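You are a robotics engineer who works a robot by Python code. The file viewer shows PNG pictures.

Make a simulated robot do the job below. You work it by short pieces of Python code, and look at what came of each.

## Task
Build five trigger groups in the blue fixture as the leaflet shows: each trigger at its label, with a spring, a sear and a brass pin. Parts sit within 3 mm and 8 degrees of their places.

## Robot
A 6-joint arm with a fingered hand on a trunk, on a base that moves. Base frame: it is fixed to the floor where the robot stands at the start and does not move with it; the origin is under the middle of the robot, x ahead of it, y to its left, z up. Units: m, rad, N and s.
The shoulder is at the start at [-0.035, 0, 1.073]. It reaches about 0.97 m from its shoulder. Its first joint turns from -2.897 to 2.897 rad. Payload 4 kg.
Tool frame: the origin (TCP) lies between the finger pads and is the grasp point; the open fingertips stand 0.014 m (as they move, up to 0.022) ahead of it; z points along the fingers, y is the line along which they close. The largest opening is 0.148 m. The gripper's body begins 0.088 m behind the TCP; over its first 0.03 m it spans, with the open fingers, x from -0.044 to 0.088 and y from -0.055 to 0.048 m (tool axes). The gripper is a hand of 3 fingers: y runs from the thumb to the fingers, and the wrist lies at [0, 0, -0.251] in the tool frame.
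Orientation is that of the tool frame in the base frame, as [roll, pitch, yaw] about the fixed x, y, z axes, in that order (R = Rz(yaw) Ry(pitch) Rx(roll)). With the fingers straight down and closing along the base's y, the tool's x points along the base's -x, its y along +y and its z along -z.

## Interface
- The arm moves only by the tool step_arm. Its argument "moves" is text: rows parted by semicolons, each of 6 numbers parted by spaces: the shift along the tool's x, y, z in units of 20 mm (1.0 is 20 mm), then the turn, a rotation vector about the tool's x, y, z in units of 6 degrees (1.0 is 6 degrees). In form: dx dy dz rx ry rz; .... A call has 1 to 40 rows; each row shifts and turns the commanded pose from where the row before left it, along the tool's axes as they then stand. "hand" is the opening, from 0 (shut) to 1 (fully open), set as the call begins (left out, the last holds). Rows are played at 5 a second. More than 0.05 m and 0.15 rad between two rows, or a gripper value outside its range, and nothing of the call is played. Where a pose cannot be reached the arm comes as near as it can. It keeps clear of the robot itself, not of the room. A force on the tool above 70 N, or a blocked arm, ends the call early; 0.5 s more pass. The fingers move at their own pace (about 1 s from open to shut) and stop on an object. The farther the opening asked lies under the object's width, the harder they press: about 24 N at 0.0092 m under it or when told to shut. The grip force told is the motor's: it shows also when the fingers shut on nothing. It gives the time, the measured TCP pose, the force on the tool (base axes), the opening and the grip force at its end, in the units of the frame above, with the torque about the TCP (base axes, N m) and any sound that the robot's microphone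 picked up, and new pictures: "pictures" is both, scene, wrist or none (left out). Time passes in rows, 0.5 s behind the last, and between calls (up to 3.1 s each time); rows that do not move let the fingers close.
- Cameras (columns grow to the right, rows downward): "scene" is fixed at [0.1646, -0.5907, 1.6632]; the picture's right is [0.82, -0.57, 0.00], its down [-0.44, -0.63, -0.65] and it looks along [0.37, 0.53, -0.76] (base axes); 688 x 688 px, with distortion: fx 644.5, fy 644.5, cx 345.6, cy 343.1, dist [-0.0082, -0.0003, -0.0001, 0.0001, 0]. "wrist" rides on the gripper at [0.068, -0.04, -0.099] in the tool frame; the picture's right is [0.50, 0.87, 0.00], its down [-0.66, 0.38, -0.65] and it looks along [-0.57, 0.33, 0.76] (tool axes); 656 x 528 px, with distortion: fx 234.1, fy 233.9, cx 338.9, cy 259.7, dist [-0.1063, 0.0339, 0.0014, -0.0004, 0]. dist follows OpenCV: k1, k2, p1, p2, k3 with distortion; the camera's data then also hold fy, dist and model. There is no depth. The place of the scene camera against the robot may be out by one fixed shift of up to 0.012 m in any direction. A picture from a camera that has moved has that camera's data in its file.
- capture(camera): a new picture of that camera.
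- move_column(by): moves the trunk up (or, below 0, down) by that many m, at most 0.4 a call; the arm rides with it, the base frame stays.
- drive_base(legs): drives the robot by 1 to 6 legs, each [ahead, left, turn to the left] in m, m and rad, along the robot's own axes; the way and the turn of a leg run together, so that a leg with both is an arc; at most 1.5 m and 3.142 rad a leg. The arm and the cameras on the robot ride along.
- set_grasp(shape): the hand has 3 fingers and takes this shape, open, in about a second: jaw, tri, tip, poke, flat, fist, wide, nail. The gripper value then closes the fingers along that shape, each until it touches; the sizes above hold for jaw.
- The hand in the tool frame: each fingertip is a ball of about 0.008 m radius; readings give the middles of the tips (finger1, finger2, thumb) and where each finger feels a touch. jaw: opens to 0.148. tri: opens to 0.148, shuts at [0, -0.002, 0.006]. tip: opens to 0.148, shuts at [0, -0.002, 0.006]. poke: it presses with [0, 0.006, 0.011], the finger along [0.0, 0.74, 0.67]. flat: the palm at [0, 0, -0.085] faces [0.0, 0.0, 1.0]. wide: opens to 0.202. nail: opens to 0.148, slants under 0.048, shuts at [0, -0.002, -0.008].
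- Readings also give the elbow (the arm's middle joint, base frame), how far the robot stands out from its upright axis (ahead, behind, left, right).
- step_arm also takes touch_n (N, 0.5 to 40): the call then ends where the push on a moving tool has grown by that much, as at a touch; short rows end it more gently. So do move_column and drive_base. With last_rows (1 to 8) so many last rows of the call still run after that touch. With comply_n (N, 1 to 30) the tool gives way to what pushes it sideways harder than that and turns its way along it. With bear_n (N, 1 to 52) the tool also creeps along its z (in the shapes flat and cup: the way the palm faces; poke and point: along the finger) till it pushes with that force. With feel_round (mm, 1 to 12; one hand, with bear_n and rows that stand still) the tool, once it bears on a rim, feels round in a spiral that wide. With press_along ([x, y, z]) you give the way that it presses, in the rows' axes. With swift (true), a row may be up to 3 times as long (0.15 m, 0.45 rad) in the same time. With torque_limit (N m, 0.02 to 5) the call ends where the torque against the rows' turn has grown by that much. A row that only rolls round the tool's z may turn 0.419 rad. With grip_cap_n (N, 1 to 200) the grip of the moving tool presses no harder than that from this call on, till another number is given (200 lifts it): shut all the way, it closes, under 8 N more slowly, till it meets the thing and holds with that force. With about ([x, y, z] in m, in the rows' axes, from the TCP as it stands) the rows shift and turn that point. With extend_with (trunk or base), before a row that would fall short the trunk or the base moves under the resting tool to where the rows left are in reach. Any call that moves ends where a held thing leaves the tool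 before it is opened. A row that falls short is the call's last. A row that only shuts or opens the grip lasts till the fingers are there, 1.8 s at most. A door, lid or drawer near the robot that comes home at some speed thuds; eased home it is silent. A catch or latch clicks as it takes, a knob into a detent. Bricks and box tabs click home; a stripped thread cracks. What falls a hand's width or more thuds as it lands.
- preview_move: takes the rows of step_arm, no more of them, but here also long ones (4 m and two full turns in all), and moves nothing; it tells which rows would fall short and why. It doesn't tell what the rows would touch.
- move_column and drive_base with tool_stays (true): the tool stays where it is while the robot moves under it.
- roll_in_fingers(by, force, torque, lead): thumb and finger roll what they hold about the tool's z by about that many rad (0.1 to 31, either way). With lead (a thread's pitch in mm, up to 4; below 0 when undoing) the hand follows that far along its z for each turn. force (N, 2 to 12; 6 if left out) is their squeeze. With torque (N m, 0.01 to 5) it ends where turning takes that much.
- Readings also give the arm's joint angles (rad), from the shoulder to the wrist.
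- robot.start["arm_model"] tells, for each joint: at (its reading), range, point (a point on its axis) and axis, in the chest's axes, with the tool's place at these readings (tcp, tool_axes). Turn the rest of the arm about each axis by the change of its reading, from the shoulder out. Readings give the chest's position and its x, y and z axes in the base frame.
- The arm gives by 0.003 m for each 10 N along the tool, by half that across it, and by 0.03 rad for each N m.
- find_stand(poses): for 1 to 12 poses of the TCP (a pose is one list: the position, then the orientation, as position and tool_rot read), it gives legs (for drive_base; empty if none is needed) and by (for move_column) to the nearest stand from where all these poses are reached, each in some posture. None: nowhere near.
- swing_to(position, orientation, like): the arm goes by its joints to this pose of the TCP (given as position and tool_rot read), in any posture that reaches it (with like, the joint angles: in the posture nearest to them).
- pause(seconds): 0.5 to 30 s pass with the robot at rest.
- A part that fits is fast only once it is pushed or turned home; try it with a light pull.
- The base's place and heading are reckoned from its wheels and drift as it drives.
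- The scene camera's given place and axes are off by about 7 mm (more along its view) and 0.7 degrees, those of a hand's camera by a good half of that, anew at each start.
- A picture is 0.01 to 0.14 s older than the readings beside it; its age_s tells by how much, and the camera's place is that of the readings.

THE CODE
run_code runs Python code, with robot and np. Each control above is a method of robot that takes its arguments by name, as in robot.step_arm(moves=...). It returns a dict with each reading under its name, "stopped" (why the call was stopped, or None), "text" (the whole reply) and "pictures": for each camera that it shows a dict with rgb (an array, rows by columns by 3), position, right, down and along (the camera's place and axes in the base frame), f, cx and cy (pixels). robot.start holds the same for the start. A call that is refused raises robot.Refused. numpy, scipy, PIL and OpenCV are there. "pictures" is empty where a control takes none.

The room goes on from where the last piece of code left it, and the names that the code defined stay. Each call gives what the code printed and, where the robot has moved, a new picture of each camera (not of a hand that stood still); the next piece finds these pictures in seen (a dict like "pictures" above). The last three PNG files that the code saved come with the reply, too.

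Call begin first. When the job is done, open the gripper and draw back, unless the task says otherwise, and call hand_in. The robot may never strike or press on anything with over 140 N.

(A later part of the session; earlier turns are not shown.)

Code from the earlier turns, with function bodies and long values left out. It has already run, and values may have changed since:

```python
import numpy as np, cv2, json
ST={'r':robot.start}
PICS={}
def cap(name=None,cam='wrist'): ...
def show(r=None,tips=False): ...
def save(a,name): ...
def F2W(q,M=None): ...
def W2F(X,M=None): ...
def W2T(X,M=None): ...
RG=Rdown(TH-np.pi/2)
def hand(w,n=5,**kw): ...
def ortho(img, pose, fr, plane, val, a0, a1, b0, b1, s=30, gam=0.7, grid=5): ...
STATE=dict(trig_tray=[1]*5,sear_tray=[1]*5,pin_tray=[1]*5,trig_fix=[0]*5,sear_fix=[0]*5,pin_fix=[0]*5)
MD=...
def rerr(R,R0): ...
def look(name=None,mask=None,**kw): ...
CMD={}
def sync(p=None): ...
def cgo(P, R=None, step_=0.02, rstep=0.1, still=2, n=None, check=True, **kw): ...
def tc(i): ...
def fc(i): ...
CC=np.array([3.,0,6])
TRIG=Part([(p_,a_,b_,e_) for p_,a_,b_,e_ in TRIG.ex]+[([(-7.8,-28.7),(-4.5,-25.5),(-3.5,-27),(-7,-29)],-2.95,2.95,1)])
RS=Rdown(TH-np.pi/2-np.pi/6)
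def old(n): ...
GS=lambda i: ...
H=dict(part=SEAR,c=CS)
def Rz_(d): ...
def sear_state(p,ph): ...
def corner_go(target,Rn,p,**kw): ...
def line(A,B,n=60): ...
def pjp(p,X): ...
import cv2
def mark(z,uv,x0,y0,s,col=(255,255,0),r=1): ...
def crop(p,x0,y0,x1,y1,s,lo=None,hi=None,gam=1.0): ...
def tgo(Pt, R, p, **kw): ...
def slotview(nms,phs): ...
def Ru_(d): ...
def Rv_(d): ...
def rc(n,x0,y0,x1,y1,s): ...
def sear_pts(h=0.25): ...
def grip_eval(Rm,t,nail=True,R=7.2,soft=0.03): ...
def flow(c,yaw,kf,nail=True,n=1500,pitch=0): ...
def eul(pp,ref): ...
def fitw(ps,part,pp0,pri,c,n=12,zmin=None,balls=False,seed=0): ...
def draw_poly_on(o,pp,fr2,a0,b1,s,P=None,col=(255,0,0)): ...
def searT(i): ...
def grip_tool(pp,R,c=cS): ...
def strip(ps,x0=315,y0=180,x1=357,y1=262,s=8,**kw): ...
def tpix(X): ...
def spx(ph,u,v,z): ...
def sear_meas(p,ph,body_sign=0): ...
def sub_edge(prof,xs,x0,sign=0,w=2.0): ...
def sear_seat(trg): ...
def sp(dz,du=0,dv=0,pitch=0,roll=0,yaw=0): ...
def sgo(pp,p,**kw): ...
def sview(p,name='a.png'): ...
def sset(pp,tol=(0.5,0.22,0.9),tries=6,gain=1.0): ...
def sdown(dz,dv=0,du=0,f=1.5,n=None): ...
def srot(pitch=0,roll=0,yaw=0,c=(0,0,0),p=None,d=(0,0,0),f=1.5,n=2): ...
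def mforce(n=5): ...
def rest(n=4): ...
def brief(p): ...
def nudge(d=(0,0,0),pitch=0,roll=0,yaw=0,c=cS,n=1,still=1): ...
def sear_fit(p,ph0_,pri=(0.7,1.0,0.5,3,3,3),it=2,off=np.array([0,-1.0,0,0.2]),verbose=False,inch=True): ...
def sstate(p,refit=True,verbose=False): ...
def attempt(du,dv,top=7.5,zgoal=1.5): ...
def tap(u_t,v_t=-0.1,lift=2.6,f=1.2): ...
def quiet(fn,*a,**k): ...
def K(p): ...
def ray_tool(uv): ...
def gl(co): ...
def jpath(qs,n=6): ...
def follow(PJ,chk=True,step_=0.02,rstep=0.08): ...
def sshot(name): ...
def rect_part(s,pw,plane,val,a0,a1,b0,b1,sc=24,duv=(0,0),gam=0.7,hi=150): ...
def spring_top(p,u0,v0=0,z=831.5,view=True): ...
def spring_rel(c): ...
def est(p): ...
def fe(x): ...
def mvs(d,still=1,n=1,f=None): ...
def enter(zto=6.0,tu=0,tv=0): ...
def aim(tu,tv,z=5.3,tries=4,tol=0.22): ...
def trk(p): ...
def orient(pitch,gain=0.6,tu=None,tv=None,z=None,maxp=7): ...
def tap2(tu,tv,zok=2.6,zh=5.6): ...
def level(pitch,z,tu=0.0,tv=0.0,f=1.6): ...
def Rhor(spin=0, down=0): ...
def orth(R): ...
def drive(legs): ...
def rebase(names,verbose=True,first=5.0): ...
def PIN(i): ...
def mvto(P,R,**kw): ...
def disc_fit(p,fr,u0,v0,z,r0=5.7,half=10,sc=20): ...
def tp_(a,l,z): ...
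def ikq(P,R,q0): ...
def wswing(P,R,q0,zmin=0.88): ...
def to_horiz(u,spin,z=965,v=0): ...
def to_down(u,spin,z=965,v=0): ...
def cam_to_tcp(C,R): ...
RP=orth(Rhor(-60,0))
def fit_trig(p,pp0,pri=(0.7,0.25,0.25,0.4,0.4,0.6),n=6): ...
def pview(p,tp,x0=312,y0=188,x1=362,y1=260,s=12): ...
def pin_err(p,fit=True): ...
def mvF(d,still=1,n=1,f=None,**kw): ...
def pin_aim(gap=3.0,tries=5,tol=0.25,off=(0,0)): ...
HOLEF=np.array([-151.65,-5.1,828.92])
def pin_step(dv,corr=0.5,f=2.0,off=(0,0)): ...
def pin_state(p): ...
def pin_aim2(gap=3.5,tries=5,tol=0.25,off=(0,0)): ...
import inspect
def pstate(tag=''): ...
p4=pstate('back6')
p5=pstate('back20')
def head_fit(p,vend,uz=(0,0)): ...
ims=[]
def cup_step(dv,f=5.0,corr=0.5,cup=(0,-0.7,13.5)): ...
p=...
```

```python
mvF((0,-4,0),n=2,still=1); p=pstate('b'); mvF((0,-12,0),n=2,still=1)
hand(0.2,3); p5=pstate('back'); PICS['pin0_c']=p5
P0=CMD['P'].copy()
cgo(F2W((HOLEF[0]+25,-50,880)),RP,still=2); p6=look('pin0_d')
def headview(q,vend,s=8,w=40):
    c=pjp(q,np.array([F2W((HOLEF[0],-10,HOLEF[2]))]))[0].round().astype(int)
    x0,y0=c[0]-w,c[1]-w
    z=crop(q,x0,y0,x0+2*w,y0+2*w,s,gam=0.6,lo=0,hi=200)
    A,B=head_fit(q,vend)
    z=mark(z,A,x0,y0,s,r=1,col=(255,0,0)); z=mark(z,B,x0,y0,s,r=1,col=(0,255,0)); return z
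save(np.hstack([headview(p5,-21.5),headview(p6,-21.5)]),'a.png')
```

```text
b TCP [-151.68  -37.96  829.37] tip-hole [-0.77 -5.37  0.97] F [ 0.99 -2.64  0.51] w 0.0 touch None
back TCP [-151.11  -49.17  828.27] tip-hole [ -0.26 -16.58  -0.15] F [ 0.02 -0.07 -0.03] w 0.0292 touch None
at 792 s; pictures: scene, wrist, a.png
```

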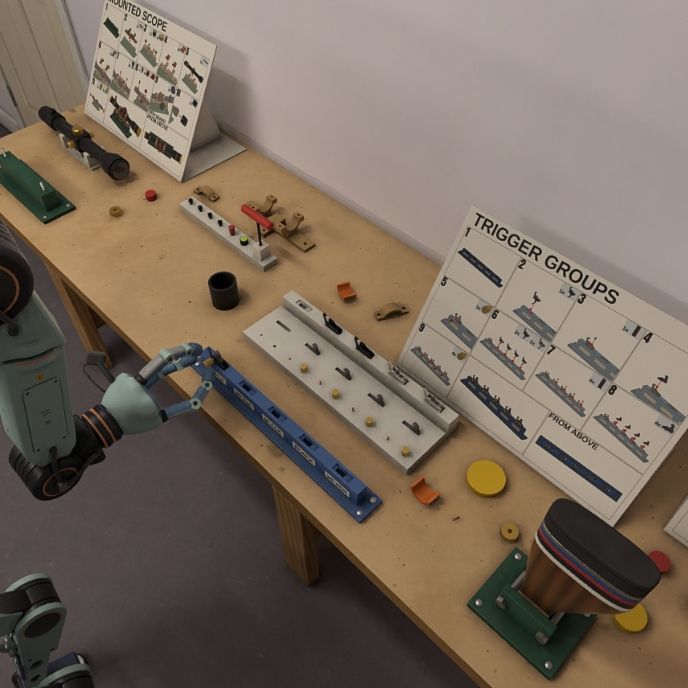

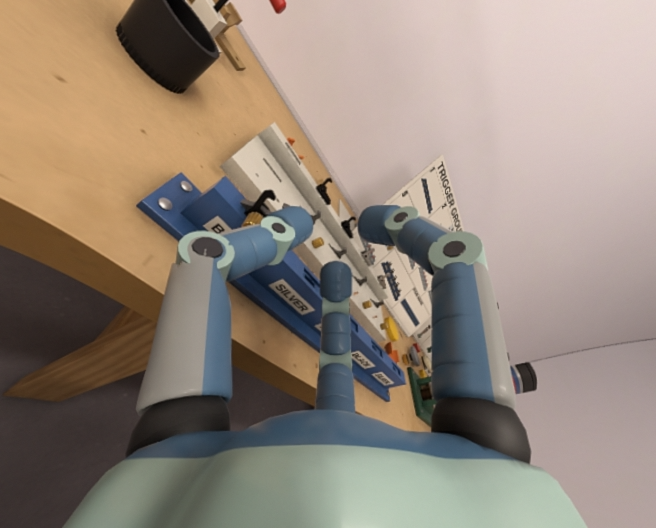

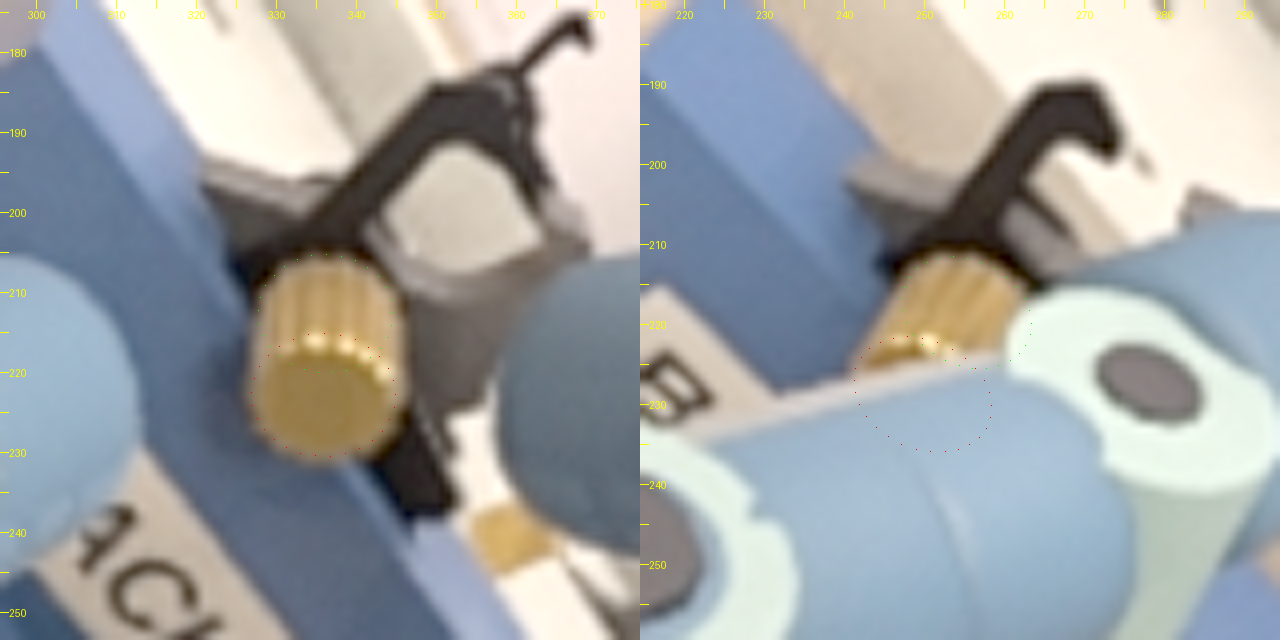

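```python
hand(0.1,1)
cgo(F2W((HOLEF[0]+40,-40,915)),RP,still=0); cgo(F2W((HOLEF[0]+40,75,915)),RP,still=3); p7=look('pin0_e')
print(W2F(p7['pose'][1]).round(1),p7['q'])
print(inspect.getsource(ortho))
a=ortho(p7['rgb'],p7['pose'],F2W,'z',829,-175,-120,-32,20,14,0.6)
save(np.hstack([cv2.resize(headview(p7,-22,s=10,w=36),(a.shape[0],a.shape[0])),a]),'a.png')
```

```text
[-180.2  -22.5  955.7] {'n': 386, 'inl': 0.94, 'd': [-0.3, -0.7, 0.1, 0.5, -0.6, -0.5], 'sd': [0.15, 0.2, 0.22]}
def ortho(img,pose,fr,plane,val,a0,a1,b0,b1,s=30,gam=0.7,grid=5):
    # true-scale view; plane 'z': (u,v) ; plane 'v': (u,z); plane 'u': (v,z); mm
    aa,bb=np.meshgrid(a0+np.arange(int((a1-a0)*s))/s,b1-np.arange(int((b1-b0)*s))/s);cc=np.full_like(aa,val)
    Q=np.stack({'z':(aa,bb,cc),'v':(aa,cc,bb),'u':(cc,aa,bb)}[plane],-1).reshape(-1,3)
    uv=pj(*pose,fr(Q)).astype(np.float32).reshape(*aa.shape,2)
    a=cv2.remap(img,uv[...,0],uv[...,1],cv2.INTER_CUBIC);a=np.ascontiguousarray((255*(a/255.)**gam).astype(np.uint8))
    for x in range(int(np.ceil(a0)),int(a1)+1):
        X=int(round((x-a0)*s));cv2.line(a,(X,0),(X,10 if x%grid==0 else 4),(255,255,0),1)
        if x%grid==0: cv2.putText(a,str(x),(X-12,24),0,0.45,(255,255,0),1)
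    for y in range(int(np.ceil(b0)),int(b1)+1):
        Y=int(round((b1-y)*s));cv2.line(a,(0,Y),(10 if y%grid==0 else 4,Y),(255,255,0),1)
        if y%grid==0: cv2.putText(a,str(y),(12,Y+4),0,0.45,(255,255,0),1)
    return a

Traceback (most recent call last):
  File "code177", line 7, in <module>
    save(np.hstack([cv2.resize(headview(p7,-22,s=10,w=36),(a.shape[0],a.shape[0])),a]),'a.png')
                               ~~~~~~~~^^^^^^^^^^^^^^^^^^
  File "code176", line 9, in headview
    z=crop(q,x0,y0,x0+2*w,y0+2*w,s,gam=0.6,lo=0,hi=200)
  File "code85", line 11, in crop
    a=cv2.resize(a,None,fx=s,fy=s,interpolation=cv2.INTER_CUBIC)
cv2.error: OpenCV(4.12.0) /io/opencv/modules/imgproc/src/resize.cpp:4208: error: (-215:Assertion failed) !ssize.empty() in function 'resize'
at 796 s; pictures: scene, wrist
```

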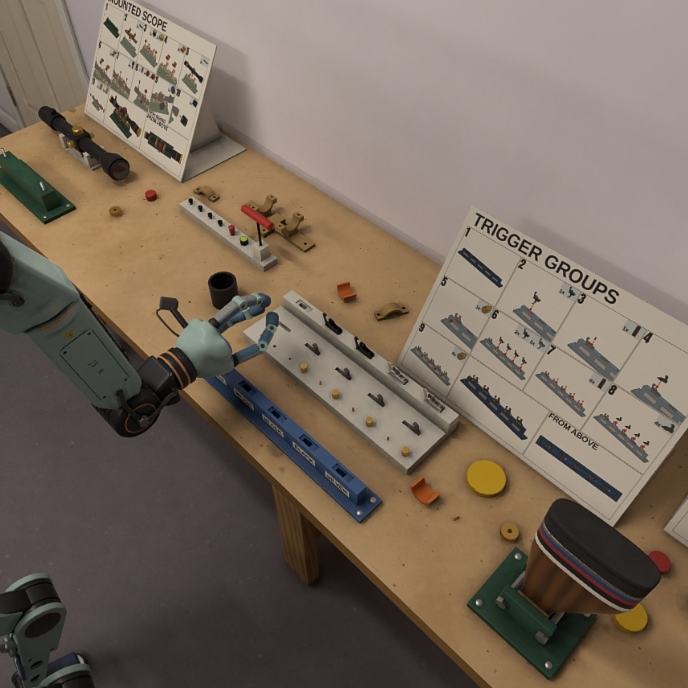

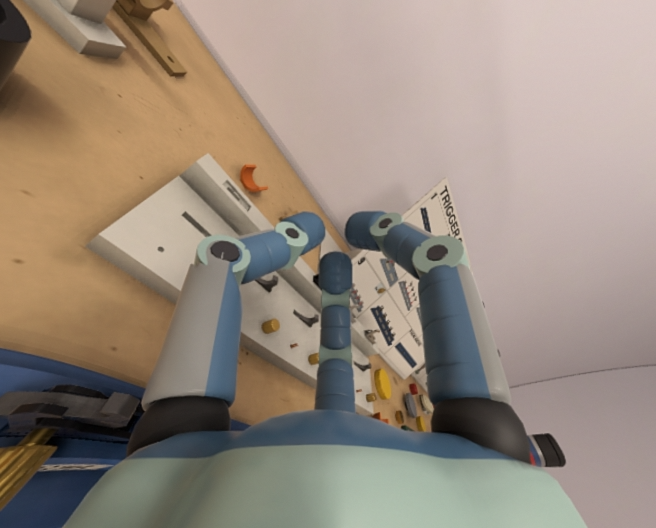

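```python
R=orth(Rhor(-50,22))
camF=np.array([HOLEF[0]-22,-12,975.])
P=F2W(camF)-R@np.array([0.068,-0.04,-0.099]); print(W2F(P))
cgo(P,R,still=3); p7=look('pin0_f')
print(W2F(p7['pose'][1]).round(1),p7['q'])
a=ortho(p7['rgb'],p7['pose'],F2W,'z',829,-175,-120,-32,20,14,0.6)
save(a,'a.png')
```

```text
[-112.8239   60.9941  891.3516]
[-174.1   -9.8  977.4] {'n': 712, 'inl': 0.91, 'd': [-0.7, -1.0, -1.0, -0.4, 0.2, 0.0], 'sd': [0.11, 0.13, 0.16]}
at 798 s; pictures: scene, wrist, a.png
```

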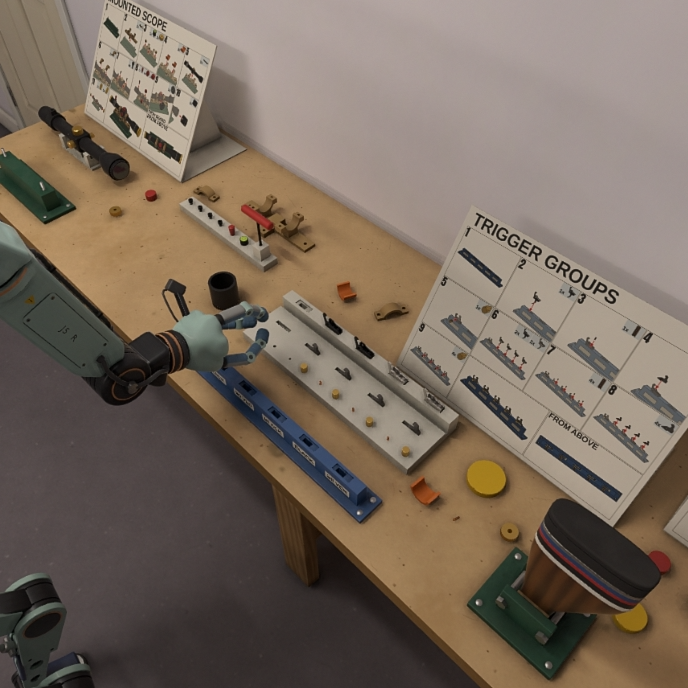

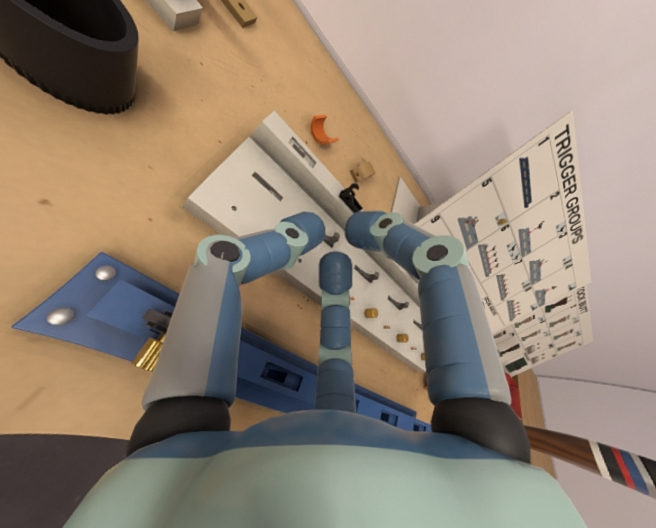

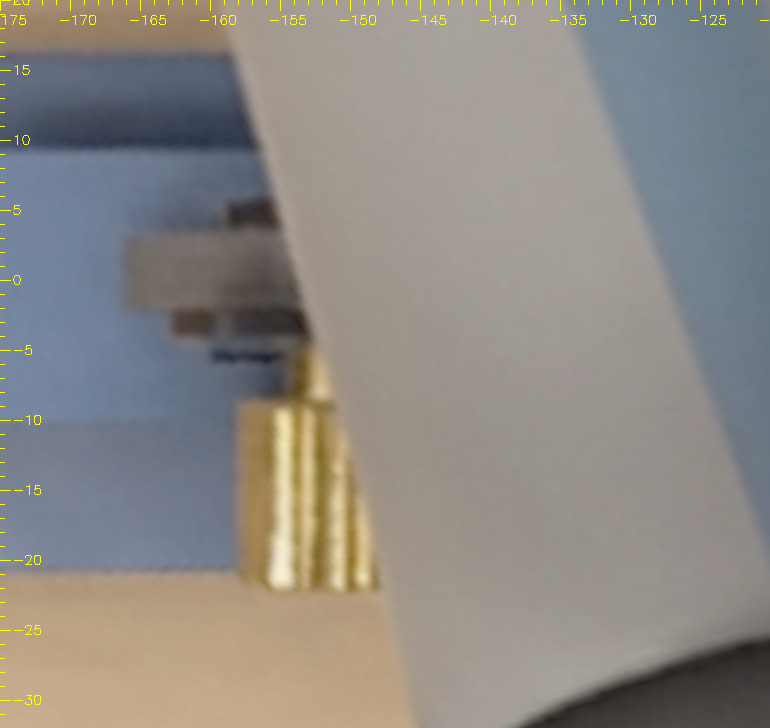

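```python
def pin_top(u,spin=-75,down=20,cam=(-15,-3,950.),name=None):
    R=orth(Rhor(spin,down)); P=F2W((u+cam[0],cam[1],cam[2]))-R@np.array([0.068,-0.04,-0.099]); print('TCP',W2F(P).round(1))
    cgo(P,R,still=3); p=look(name)
    a=ortho(p['rgb'],p['pose'],F2W,'z',829,u-25,u+35,-28,18,14,0.6); return p,a
R=orth(Rhor(-70,15)); 
for sp_,dn,cam in [(-70,15,(-15,-3,950.)),(-65,20,(-12,-3,965.)),(-68,22,(-10,-3,960.))]:
    R=orth(Rhor(sp_,dn)); C_=F2W((HOLEF[0]+cam[0],cam[1],cam[2])); P=C_-R@np.array([0.068,-0.04,-0.099])
    X=np.array([F2W((HOLEF[0]+du,dv,829)) for du,dv in [(0,-20),(0,10),(25,0),(-15,0)]])
    print(sp_,dn,W2F(P).round(0),tpix((X-P)@R).round(0).tolist())
```

```text
-70 15 [-92.  86. 899.] [[-454.0, 499.0], [7.0, 300.0], [67.0, 363.0], [-256.0, 308.0]]
-65 20 [-92.  79. 900.] [[-72.0, 371.0], [68.0, 286.0], [109.0, 338.0], [-36.0, 284.0]]
-68 22 [-88.  78. 896.] [[-112.0, 347.0], [58.0, 263.0], [100.0, 321.0], [-64.0, 253.0]]
at 798 s; pictures: none, as the robot has not moved
```

```python
for sp_,dn,cam in [(-58,24,(-14,-3,970.)),(-60,26,(-12,-3,968.)),(-57,28,(-8,-3,972.))]:
    R=orth(Rhor(sp_,dn)); C_=F2W((HOLEF[0]+cam[0],cam[1],cam[2])); P=C_-R@np.array([0.068,-0.04,-0.099])
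    X=np.array([F2W((HOLEF[0]+du,dv,829)) for du,dv in [(0,-20),(0,10),(25,0),(-15,0)]])
    print(sp_,dn,W2F(P).round(0),tpix((X-P)@R).round(0).tolist())
p7,a=pin_top(HOLEF[0],-57,28,(-8,-3,972.),'pin0_g'); save(a,'a.png')
```

```text
-58 24 [-98.  71. 892.] [[68.0, 351.0], [129.0, 289.0], [162.0, 333.0], [74.0, 289.0]]
-60 26 [-95.  69. 890.] [[60.0, 333.0], [125.0, 274.0], [157.0, 320.0], [67.0, 270.0]]
-57 28 [-93.  65. 888.] [[82.0, 323.0], [137.0, 268.0], [169.0, 312.0], [86.0, 265.0]]
TCP [-93.2  64.5 888.1]
at 799 s; pictures: scene, wrist, a.png
```

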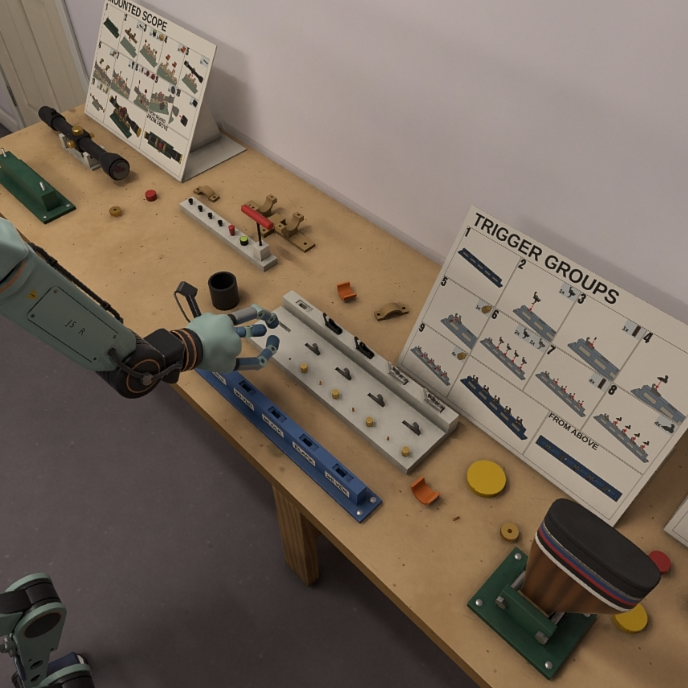

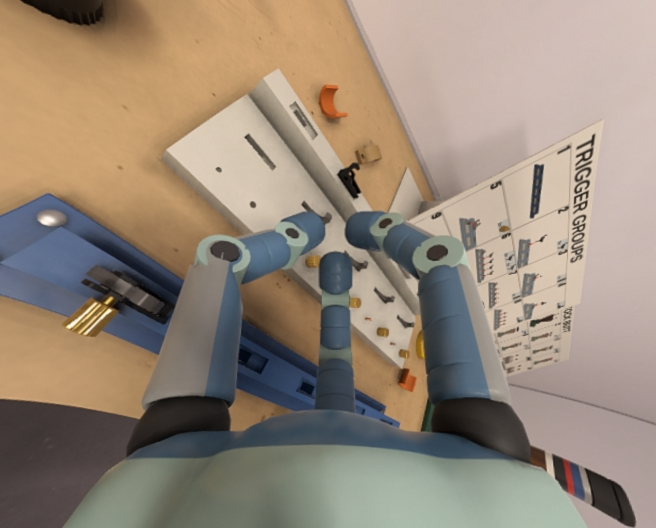

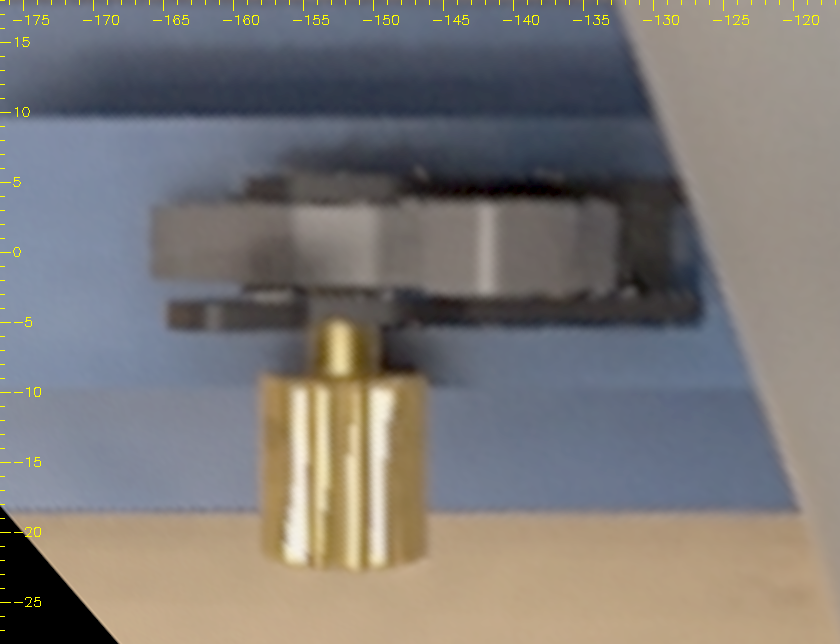

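```python
print(list(PICS.keys()))
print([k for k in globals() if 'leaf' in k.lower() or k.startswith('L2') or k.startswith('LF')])
```

```text
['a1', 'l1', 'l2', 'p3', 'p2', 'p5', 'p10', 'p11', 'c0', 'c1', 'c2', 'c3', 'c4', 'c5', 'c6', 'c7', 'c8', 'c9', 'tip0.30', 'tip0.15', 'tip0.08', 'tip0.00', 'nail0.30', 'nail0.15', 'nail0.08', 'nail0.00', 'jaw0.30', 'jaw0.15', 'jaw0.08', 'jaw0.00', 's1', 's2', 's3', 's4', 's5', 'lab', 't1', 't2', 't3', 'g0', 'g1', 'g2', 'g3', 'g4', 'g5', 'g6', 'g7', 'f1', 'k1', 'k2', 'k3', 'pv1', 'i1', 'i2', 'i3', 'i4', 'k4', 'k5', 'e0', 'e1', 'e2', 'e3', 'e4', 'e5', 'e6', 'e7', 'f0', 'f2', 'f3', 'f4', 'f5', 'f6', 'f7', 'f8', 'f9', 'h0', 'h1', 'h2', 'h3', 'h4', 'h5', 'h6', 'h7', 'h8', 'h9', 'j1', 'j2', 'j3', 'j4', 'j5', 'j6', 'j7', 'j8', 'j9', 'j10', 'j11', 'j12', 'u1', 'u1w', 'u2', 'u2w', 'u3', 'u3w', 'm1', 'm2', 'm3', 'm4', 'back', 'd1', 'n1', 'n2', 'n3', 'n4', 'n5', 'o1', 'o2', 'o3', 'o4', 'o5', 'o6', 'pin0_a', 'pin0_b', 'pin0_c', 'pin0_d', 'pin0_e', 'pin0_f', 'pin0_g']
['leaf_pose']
at 799 s; pictures: none, as the robot has not moved
```

```python
names=['l1','l2','p2','p3','p5','p10','p11']
ims=[PICS[n]['rgb'] for n in names]
while len(ims)<8: ims.append(np.zeros_like(ims[0]))
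save(np.vstack([np.hstack(ims[:4]),np.hstack(ims[4:])])[::1,::1],'a.png')
```

```text
at 799 s; pictures: none, as the robot has not moved
```

View a.png

```text
The path a.png is not an absolute path, it should start with `/`. Maybe you meant /a.png?
```

```python
M=np.vstack([np.hstack(ims[:4]),np.hstack(ims[4:])]); print(M.shape)
save(cv2.resize(M,None,fx=0.6,fy=0.6,interpolation=cv2.INTER_AREA),'b.png')
```

```text
(1056, 2624, 3)
at 799 s; pictures: b.png
```

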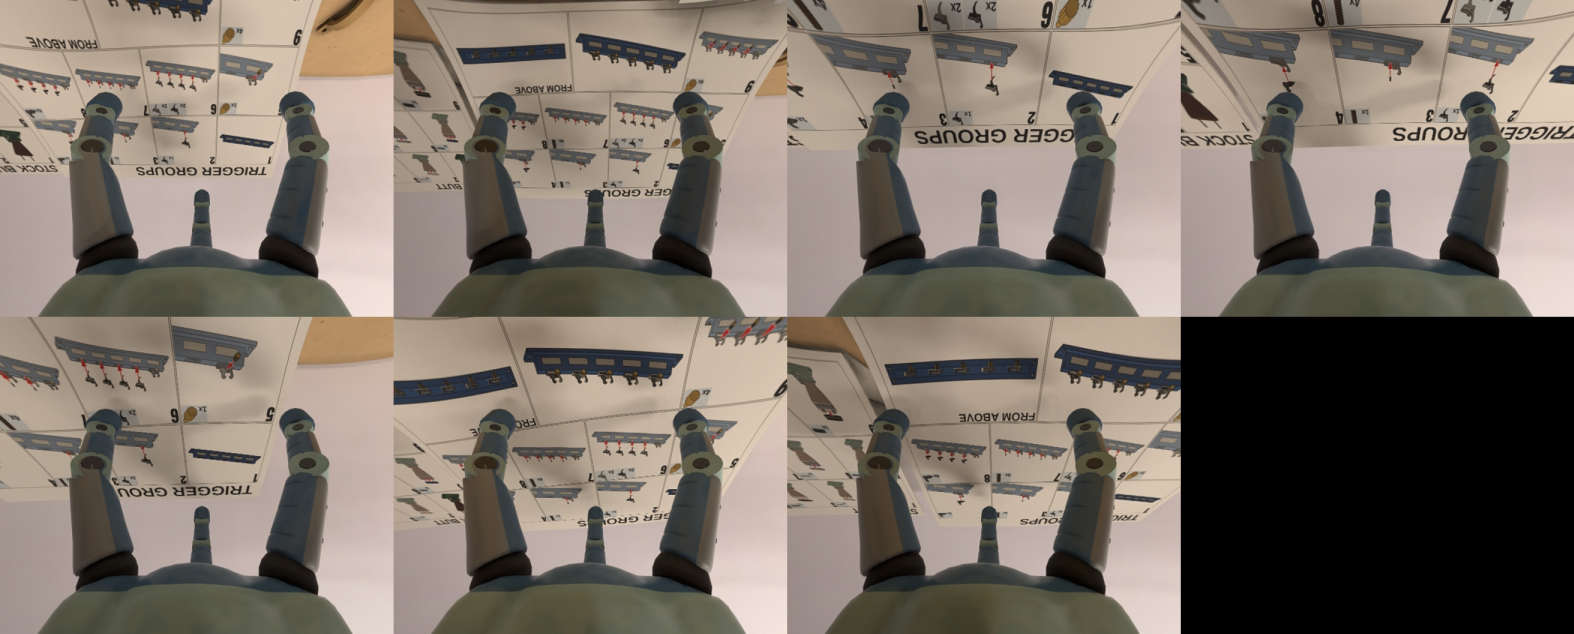

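```python
z=crop(PICS['p11'],160,60,425,120,6,lo=0,hi=130,gam=0.8)[::-1,::-1]
z2=crop(PICS['p11'],270,65,400,110,12,lo=0,hi=130,gam=0.8)[::-1,::-1]
W=max(z.shape[1],z2.shape[1]); pad=lambda a:np.pad(a,((0,0),(0,W-a.shape[1]),(0,0)))
save(np.vstack([pad(z),pad(z2)]),'a.png')
```

```text
at 799 s; pictures: a.png
```

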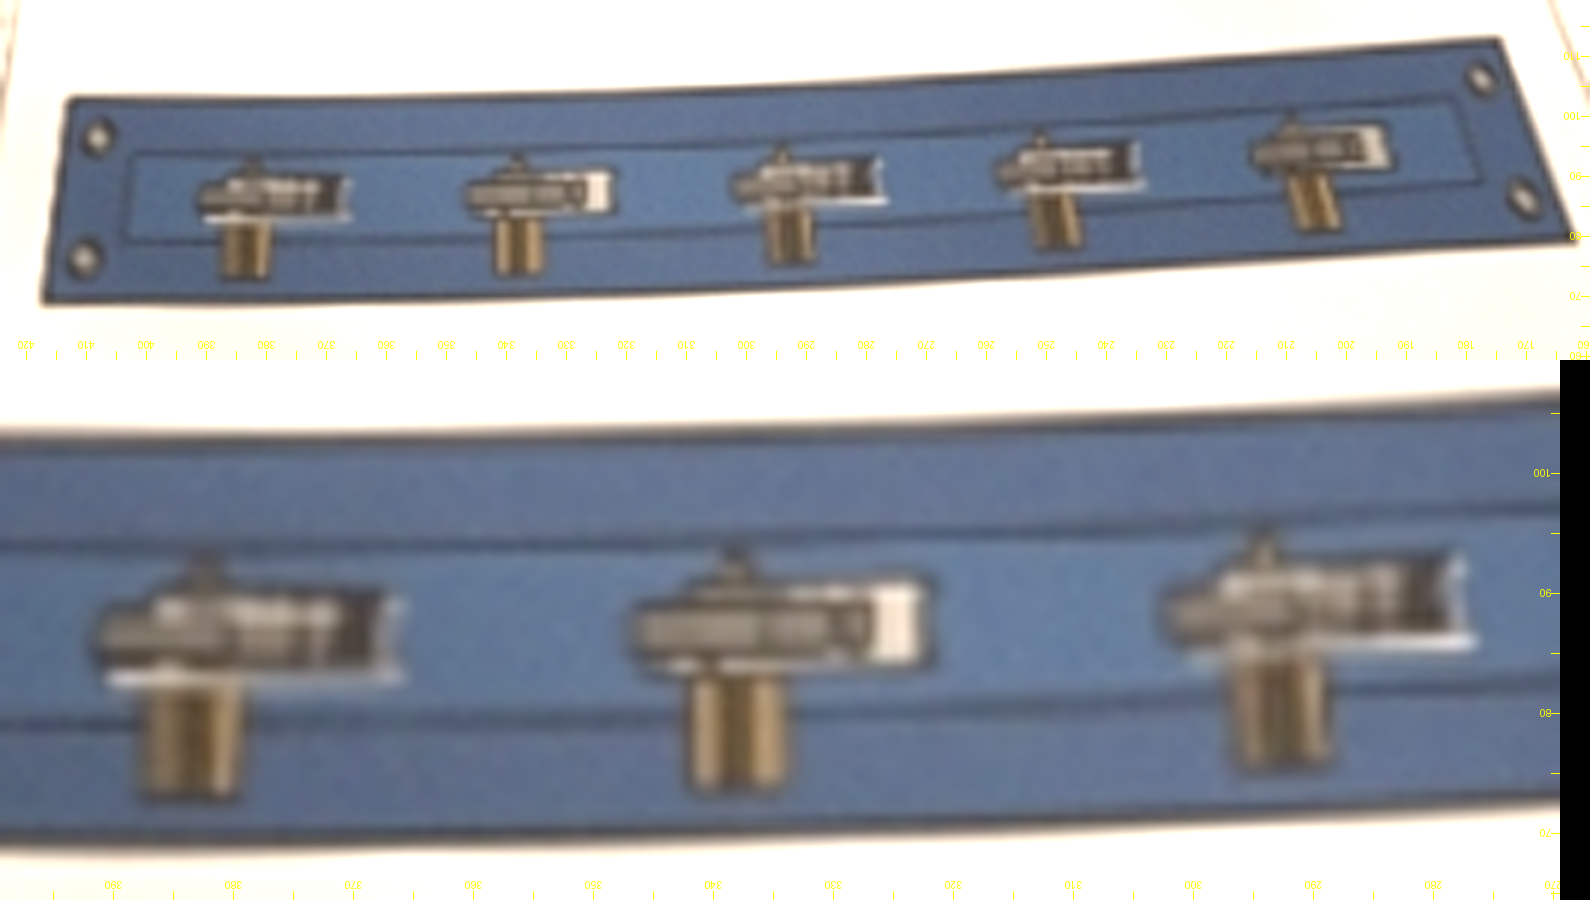

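```python
cgo(F2W((HOLEF[0]+30,-60,905)),orth(Rhor(-60,10)),still=0,hand=0.0)
cgo(F2W((HOLEF[0],-52,829.3)),RP,still=2)
p=sync()
def cup_aim(vt,cup=(0,-0.7,13.5),tries=4):
    for k in range(tries):
        p=look(); c=W2F(p['tool'][1]@np.array(cup)/1000+p['tool'][0]); e=HOLEF-c; e[1]=vt-W2F(p['tool'][0])[1]
        if abs(e[0])<0.4 and abs(e[2])<0.4 and abs(e[1])<1: break
        mvF(e*np.array([0.7,0.9,0.7]),n=max(1,int(abs(e[1])/3)),still=2)
    print('aim',e.round(2))
CMD['R']=RP.copy()
cup_aim(-42)
for k in range(14):
    ok,p,fo=cup_step(1.3,f=8)
    if not ok or fo[1]<-15: break
save(crop(p,300,165,380,265,7,gam=0.6,lo=0,hi=200),'a.png')
```

```text
aim [ 0.51 -0.23  0.32]
free cup-hole [  0.6  -22.45  -0.31] TCPv -41.04 F [ 0.09 -0.39 -0.21] w 0.0001 None
free cup-hole [ -0.39 -21.6   -0.22] TCPv -40.2 F [-0.29  0.23  0.18] w 0.0001 None
free cup-hole [ -1.23 -19.88  -0.53] TCPv -38.48 F [ 0.08 -0.42  0.21] w 0.0001 None
free cup-hole [  0.44 -19.4   -0.11] TCPv -38.0 F [-0.03 -3.68  1.41] w 0.0001 None
free cup-hole [  0.27 -18.44   0.4 ] TCPv -37.04 F [-0.61 -4.86  1.33] w 0.0001 None
!! HEARD snap 815.3

free cup-hole [  0.18 -16.67   0.19] TCPv -35.27 F [-0.75 -4.72  1.65] w 0.0001 None
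free cup-hole [ -1.23 -15.16  -0.18] TCPv -33.76 F [ 0.02 -4.67  1.32] w 0.0001 None
free cup-hole [  0.1  -15.01   0.52] TCPv -33.6 F [-0.92 -7.37  1.23] w 0.0001 None
free cup-hole [  0.03 -14.71   0.23] TCPv -33.31 F [-1.02 -9.7   2.64] w 0.0001 None
free cup-hole [  0.14 -14.56   0.43] TCPv -33.15 F [ -1.33 -11.3    1.53] w 0.0001 None
free cup-hole [  0.1  -14.36   0.31] TCPv -32.96 F [ -1.6  -14.66   3.34] w 0.0001 None
free cup-hole [  0.07 -13.96   0.18] TCPv -32.56 F [ -1.28 -17.77   3.93] w 0.0001 None
at 828 s; pictures: scene, wrist, a.png
```

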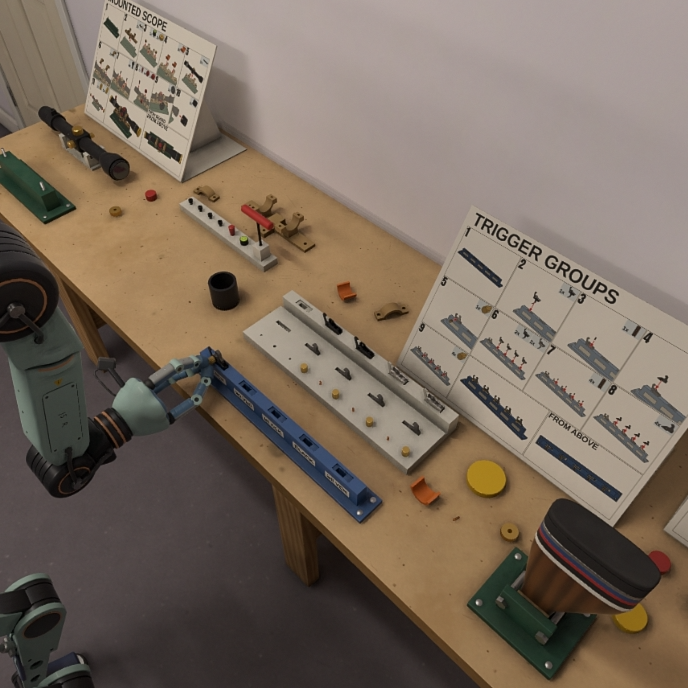

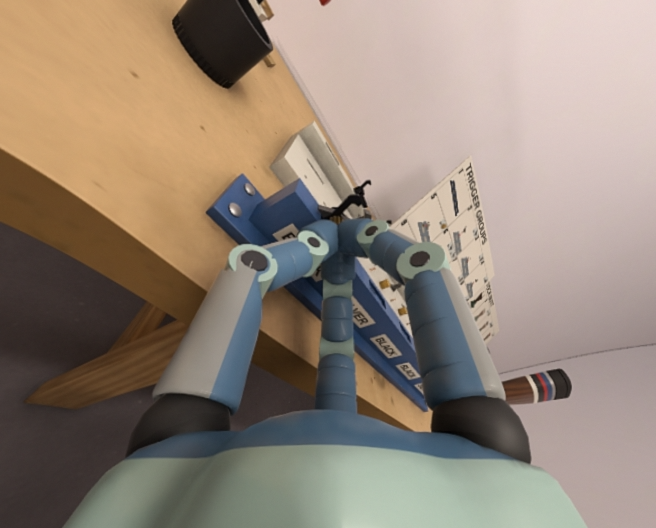

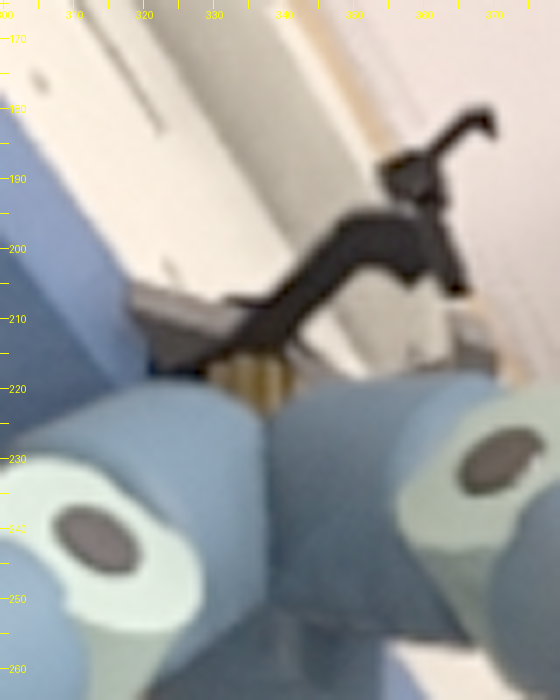

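```python
mvF((0,-10,0),n=4,still=1); mvF((0,-16,0),n=2,still=1)
sync(); CMD['R']=RP.copy()
cgo(F2W((HOLEF[0]+30,-60,905)),orth(Rhor(-60,10)),still=0,hand=0.1)
p7,a=pin_top(HOLEF[0],-57,28,(-8,-3,972.),'pin0_h'); save(a,'a.png')
STATE['pin_fix'][0]=1; print(STATE)
```

```text
TCP [-93.2  64.5 888.1]
{'trig_tray': [0, 1, 1, 1, 1], 'sear_tray': [0, 1, 1, 1, 1], 'pin_tray': [0, 1, 1, 1, 1], 'trig_fix': [1, 0, 0, 0, 0], 'sear_fix': [1, 0, 0, 0, 0], 'pin_fix': [1, 0, 0, 0, 0]}
at 834 s; pictures: scene, wrist, a.png
```

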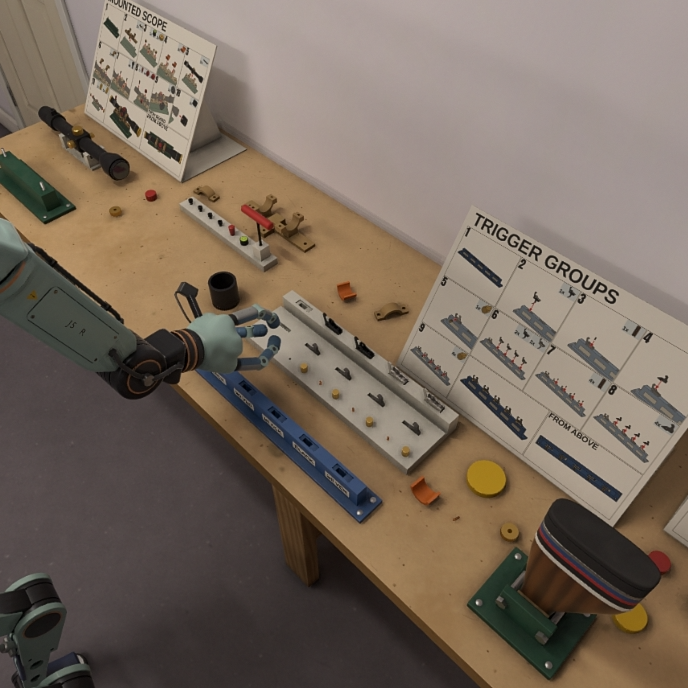

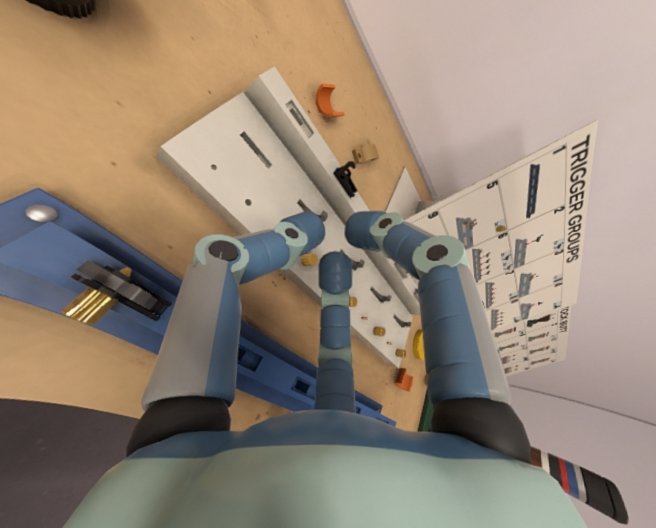

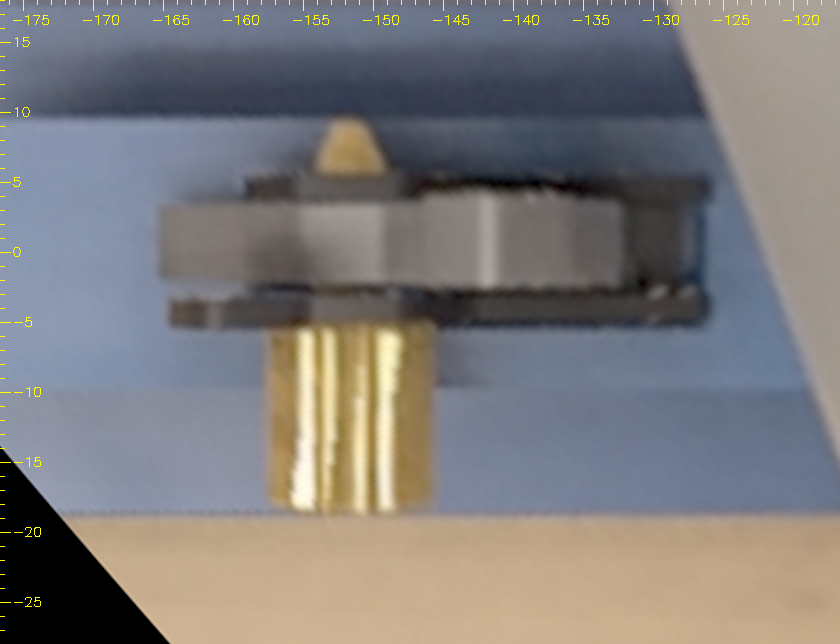

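```python
print('TRIG',type(TRIG), TRIG if not isinstance(TRIG,np.ndarray) else TRIG.shape)
print('CC',CC,'H',{k:(v if k!='part' else '..') for k,v in H.items()})
print([ (s, np.abs(orth(Rhor(s,90))-RG).max().round(3), np.abs(orth(Rhor(s,90))-RS).max().round(3)) for s in range(-180,181,30)])
```

```text
TRIG <class 'Part'> <Part object at 0x7fc4c052ed50>
CC [3. 0. 6.] H {'part': '..', 'c': array([10.7,  0. , 14.1]), 'ph': (array([[-0.8849,  0.4657, -0.0064],
       [ 0.4646,  0.8836,  0.0588],
       [ 0.033 ,  0.0491, -0.9982]]), array([ 0.0089, -0.0056,  0.0215]))}
[(-180, np.float64(0.764), np.float64(1.279)), (-150, np.float64(0.468), np.float64(0.984)), (-120, np.float64(0.0), np.float64(0.516)), (-90, np.float64(0.516), np.float64(0.0)), (-60, np.float64(0.941), np.float64(0.425)), (-30, np.float64(1.161), np.float64(0.764)), (0, np.float64(1.323), np.float64(1.279)), (30, np.float64(1.748), np.float64(1.705)), (60, np.float64(1.968), np.float64(1.925)), (90, np.float64(1.925), np.float64(1.882)), (120, np.float64(1.63), np.float64(1.587)), (150, np.float64(1.161), np.float64(1.323)), (180, np.float64(0.764), np.float64(1.279))]
at 834 s; pictures: none, as the robot has not moved
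```

```python
cgo(F2W((-110,20,965)),orth(Rhor(-60,30)),still=0)
to_down(-110,-60); show()
cgo(F2W((-110,-40,965)),RG,still=1); show(tips=True)
r=drive([[0.18,0,0]])
p=cap('fw1'); rebase(['fw1']); p=sync(); print(W2F(p['tool'][0]).round(1),p['q'])
```

```text
q [-0.05  0.29  0.    1.86  0.17  0.32  0.77] lowest 0.936 box [0.3775 0.0264 0.961 ] [0.3868 0.0468 0.9679]
t 837.0 p [0.3776, 0.0471, 0.9649] rot [2.871, -0.436, 0.763] F [0.2, -0.1, -0.4] T [0.02, 0.03, 0.0] w 0.0153 gf 0.1 stop None 
   tips [[0.0129, 0.0072, 0.006], [-0.0131, 0.0073, 0.0064], [0.0001, -0.0152, 0.0052]] q [-0.054, 0.29, 0.0, 1.861, 0.176, 0.321, 0.766]
t 838.7 p [0.377, 0.0469, 0.9638] rot [3.14, 0.004, 0.703] F [0.6, -0.8, 0.5] T [-0.04, 0.01, 0.0] w 0.0153 gf 0.2 stop None 
t 841.2 p [0.339, 0.0389, 0.9651] rot [3.14, -0.001, 1.748] F [-0.4, -0.8, 0.7] T [-0.02, 0.02, 0.0] w 0.0153 gf 0.0 stop None 
   tips [[0.0129, 0.0072, 0.006], [-0.0131, 0.0073, 0.0064], [0.0001, -0.0152, 0.0052]] q [-0.072, 0.435, 0.0, 1.504, -0.01, 1.033, -0.103]
    position: [0.5155, 0.0364, 0.9641]
    robot x, y, heading: [-0.0082, 0.0001, -0.008]
    chest position: [-0.0726, 0.0017, 1.0768]
    chest axes: [[0.9855, -0.0055, -0.1693], [0.0056, 1.0, 0.0], [0.1693, -0.0009, 0.9856]]
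0 fw1 {'n': 813, 'inl': 0.9, 'd': [0.9, -0.2, -1.3, 0.6, -1.4, 0.9], 'sd': [0.51, 0.31, 0.19]} [0.  1.4 0.9] [-0.1 -0.8  1.6]
1 fw1 {'n': 813, 'inl': 0.9, 'd': [0.1, 0.6, -0.6, 0.4, -0.1, -0.1], 'sd': [0.32, 0.24, 0.16]} [0.1 0.  0.8] [-0.3 -0.3  0. ]
2 fw1 {'n': 813, 'inl': 0.9, 'd': [0.0, 0.6, -0.6, 0.4, -0.0, -0.0], 'sd': [0.32, 0.24, 0.16]} [0.  0.  0.8] [-0.3 -0.3 -0. ]
BASE [ 0.0016 -0.0013  0.    ] [0.     0.     0.0026]
[-76.6 135.9 964.2] {'n': 813, 'inl': 0.9, 'd': [0.0, 0.5, -0.6, 0.5, 0.1, 0.0], 'sd': [0.23, 0.2, 0.14]}
at 843 s; pictures: scene, wrist
```

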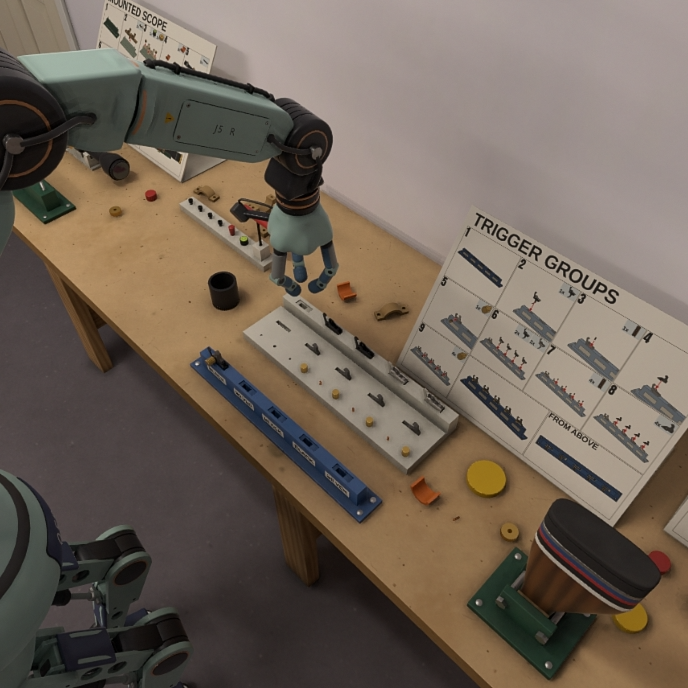

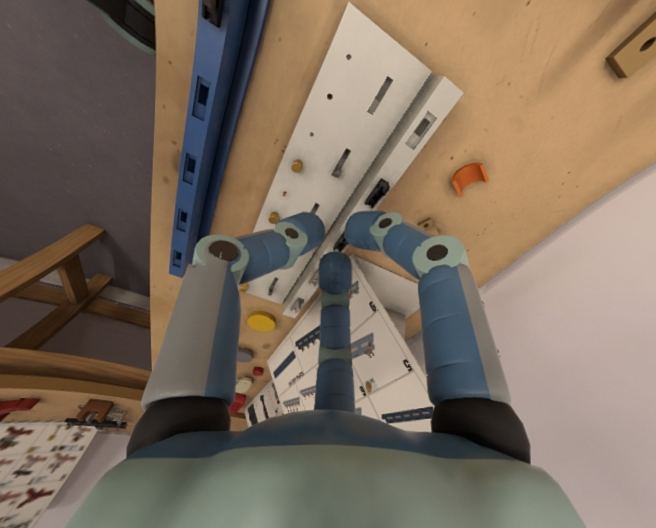

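```python
for n in ['t1','t2','t3','g0','g1','g2','g3','g4','g5','g6','g7','f1','k1','k2','k3','pv1','i1','i2','i3','i4','k4','k5']:
    q=PICS[n]
    if 'tool' in q:
        r=q.get('r',{})
        print(n,'T',(W2T(q['tool'][0])-[tc(0),0,0]).round(1),'F',(W2F(q['tool'][0])-[fc(0),0,0]).round(1),(rerr(q['tool'][1],RG)*0.0573).round(1),r.get('width'),r.get('shape'),r.get('fingertips'))
ims=[crop(PICS[n],270,160,400,320,3,gam=0.7) for n in ['g0','g2','g4','g7','k1','i1','i4','k5']]
save(np.vstack([np.hstack(ims[:4]),np.hstack(ims[4:])]),'a.png')
print([tc(i) for i in range(5)],[fc(i) for i in range(5)],MD)
```

```text
g0 T [  4.1 112.6 817.4] F [  1.2 195.5 817.4] [ 0.1  0.  -0.1] 0.0334 nail [[0.0224, 0.0118, -0.0083], [-0.0215, 0.0133, -0.0082], [0.0001, -0.0252, -0.0082]]
g1 T [  4.3 114.  817.3] F [  1.4 196.9 817.3] [ 0.1  0.  -0. ] 0.0092 nail [[0.0058, 0.0047, -0.0078], [-0.0064, 0.0052, -0.0083], [0.0003, -0.0178, -0.0095]]
g2 T [  4.3 114.4 817.6] F [  1.4 197.3 817.6] [ 0.1  0.  -0. ] 0.0088 nail [[0.0058, 0.0047, -0.0078], [-0.0064, 0.0052, -0.0083], [0.0003, -0.0178, -0.0095]]
g3 T [  4.4 113.9 822.3] F [  1.5 196.8 822.3] [ 0.1  0.  -0. ] 0.0085 nail [[0.0058, 0.0047, -0.0078], [-0.0064, 0.0052, -0.0083], [0.0003, -0.0178, -0.0095]]
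g4 T [  4.3 115.5 837.9] F [  1.4 198.4 837.9] [ 0.1  0.  -0. ] 0.0085 nail [[0.0057, 0.0037, -0.0077], [-0.0062, 0.0041, -0.0082], [0.0003, -0.0178, -0.0095]]
g5 T [  4.8 115.5 856.7] F [  1.9 198.4 856.7] [ 0.  0. -0.] 0.0085 nail [[0.0057, 0.0037, -0.0077], [-0.0062, 0.0041, -0.0082], [0.0003, -0.0178, -0.0095]]
g6 T [  5.6 -75.7 849.9] F [  2.7   7.2 849.9] [2.3 0.1 0.7] 0.0085 nail [[0.0057, 0.0037, -0.0077], [-0.0062, 0.0041, -0.0082], [0.0003, -0.0178, -0.0095]]
g7 T [  7.6 -76.  849.8] F [  4.7   6.9 849.8] [ 1.9 -1.2  0.7] 0.0086 nail [[0.0057, 0.0037, -0.0077], [-0.0062, 0.0041, -0.0082], [0.0003, -0.0178, -0.0095]]
f1 T [ 15.   60.7 813.2] F [ 12.1 143.6 813.2] [  0.1  -0.1 -11.6] 0.0045 nail [[0.0091, 0.0043, -0.0083], [-0.0081, 0.0043, -0.0094], [-0.0004, -0.0099, -0.0073]]
k1 T [   3.9 -162.2  805.1] F [  0.9 -79.3 805.1] [  -0.2    0.2 -119.8] 0.0066 nail [[0.0094, 0.0047, -0.0088], [-0.0102, 0.0055, -0.0072], [-0.0001, -0.0112, -0.0077]]
k2 T [  21.3 -161.8  806.2] F [ 18.4 -78.9 806.2] [  -0.2    0.3 -119.8] 0.0066 nail [[0.0094, 0.0047, -0.0088], [-0.0102, 0.0055, -0.0072], [-0.0001, -0.0112, -0.0077]]
k3 T [   4.2 -152.3  806. ] F [  1.3 -69.4 806. ] [  -0.3    0.3 -119.7] 0.0066 nail [[0.0094, 0.0047, -0.0088], [-0.0102, 0.0055, -0.0072], [-0.0001, -0.0112, -0.0077]]
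pv1 T [ 23.   18.5 850. ] F [ 20.1 101.4 850. ] [-0.1  0.1  0.1] 0.0235 nail [[0.0166, 0.0102, -0.0089], [-0.0166, 0.0105, -0.0079], [0.0, -0.02, -0.0071]]
k4 T [   5.6 -163.3  806.6] F [  2.6 -80.4 806.6] [  -0.4   -0.2 -120.2] 0.0057 nail [[0.0109, 0.0051, -0.0083], [-0.0095, 0.006, -0.0084], [-0.0004, -0.0103, -0.0079]]
k5 T [  29.1 -163.3  806.3] F [ 26.1 -80.4 806.3] [  -0.4   -0.2 -120.2] 0.0057 nail [[0.0109, 0.0051, -0.0083], [-0.0095, 0.006, -0.0084], [-0.0004, -0.0103, -0.0079]]
[np.float64(-152.1028346049169), np.float64(-76.05141730245845), np.float64(0.0), np.float64(76.05141730245845), np.float64(152.1028346049169)] [np.float64(-144.04086632192997), np.float64(-72.02043316096498), np.float64(0.0), np.float64(72.02043316096498), np.float64(144.04086632192997)] {'fx': np.float64(398.25172269967146), 'fy': np.float64(-63.07692596450345), 'fth': np.float64(10.198299698830136), 'z0': np.float64(778.6187465030968), 'pz': np.float64(786.0474483909081), 'pu': np.float64(204.79230571174037), 'pv': np.float64(23.882846299735125), 'bz': np.float64(822.4623542136468), 'bu': np.float64(185.0315706258985), 'bv': np.float64(10.040080629684658), 'pitch': np.float64(72.02043316096498), 'k0': np.float64(-15.581986244657793), 'k1': np.float64(18.801431463508187), 'kv': np.float64(5.624615768033292), 'kz': np.float64(819.4072019798639), 'h0': np.float64(-9.899102422108161), 'h1': np.float64(6.123619076417699), 'hv': np.float64(3.5964525813826804), 'tx': np.float64(480.7252523306981), 'ty': np.float64(-53.45396202500498), 'tth': np.float64(10.184488251298754), 'tz': np.float64(796.5432526705688), 'tu': np.float64(195.1659719290121), 'tv1': np.float64(90.14886383767929), 'tv2': np.float64(120.0390182293838), 'sz': np.float64(816.6135601045117), 'su': np.float64(195.06107064296776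), 'sv0': np.float64(95.95364528740554), 'tp': np.float64(76.05141730245845), 'e0': np.float64(-18.890140177067114), 'e1': 16.3, 'ev0': np.float64(56.803891205658964), 'ev1': np.float64(63.22247676136433), 'g0': -14.55, 'g1': 19.9, 'gv0': 102.3, 'gv1': 113.7}
at 843 s; pictures: a.png
```

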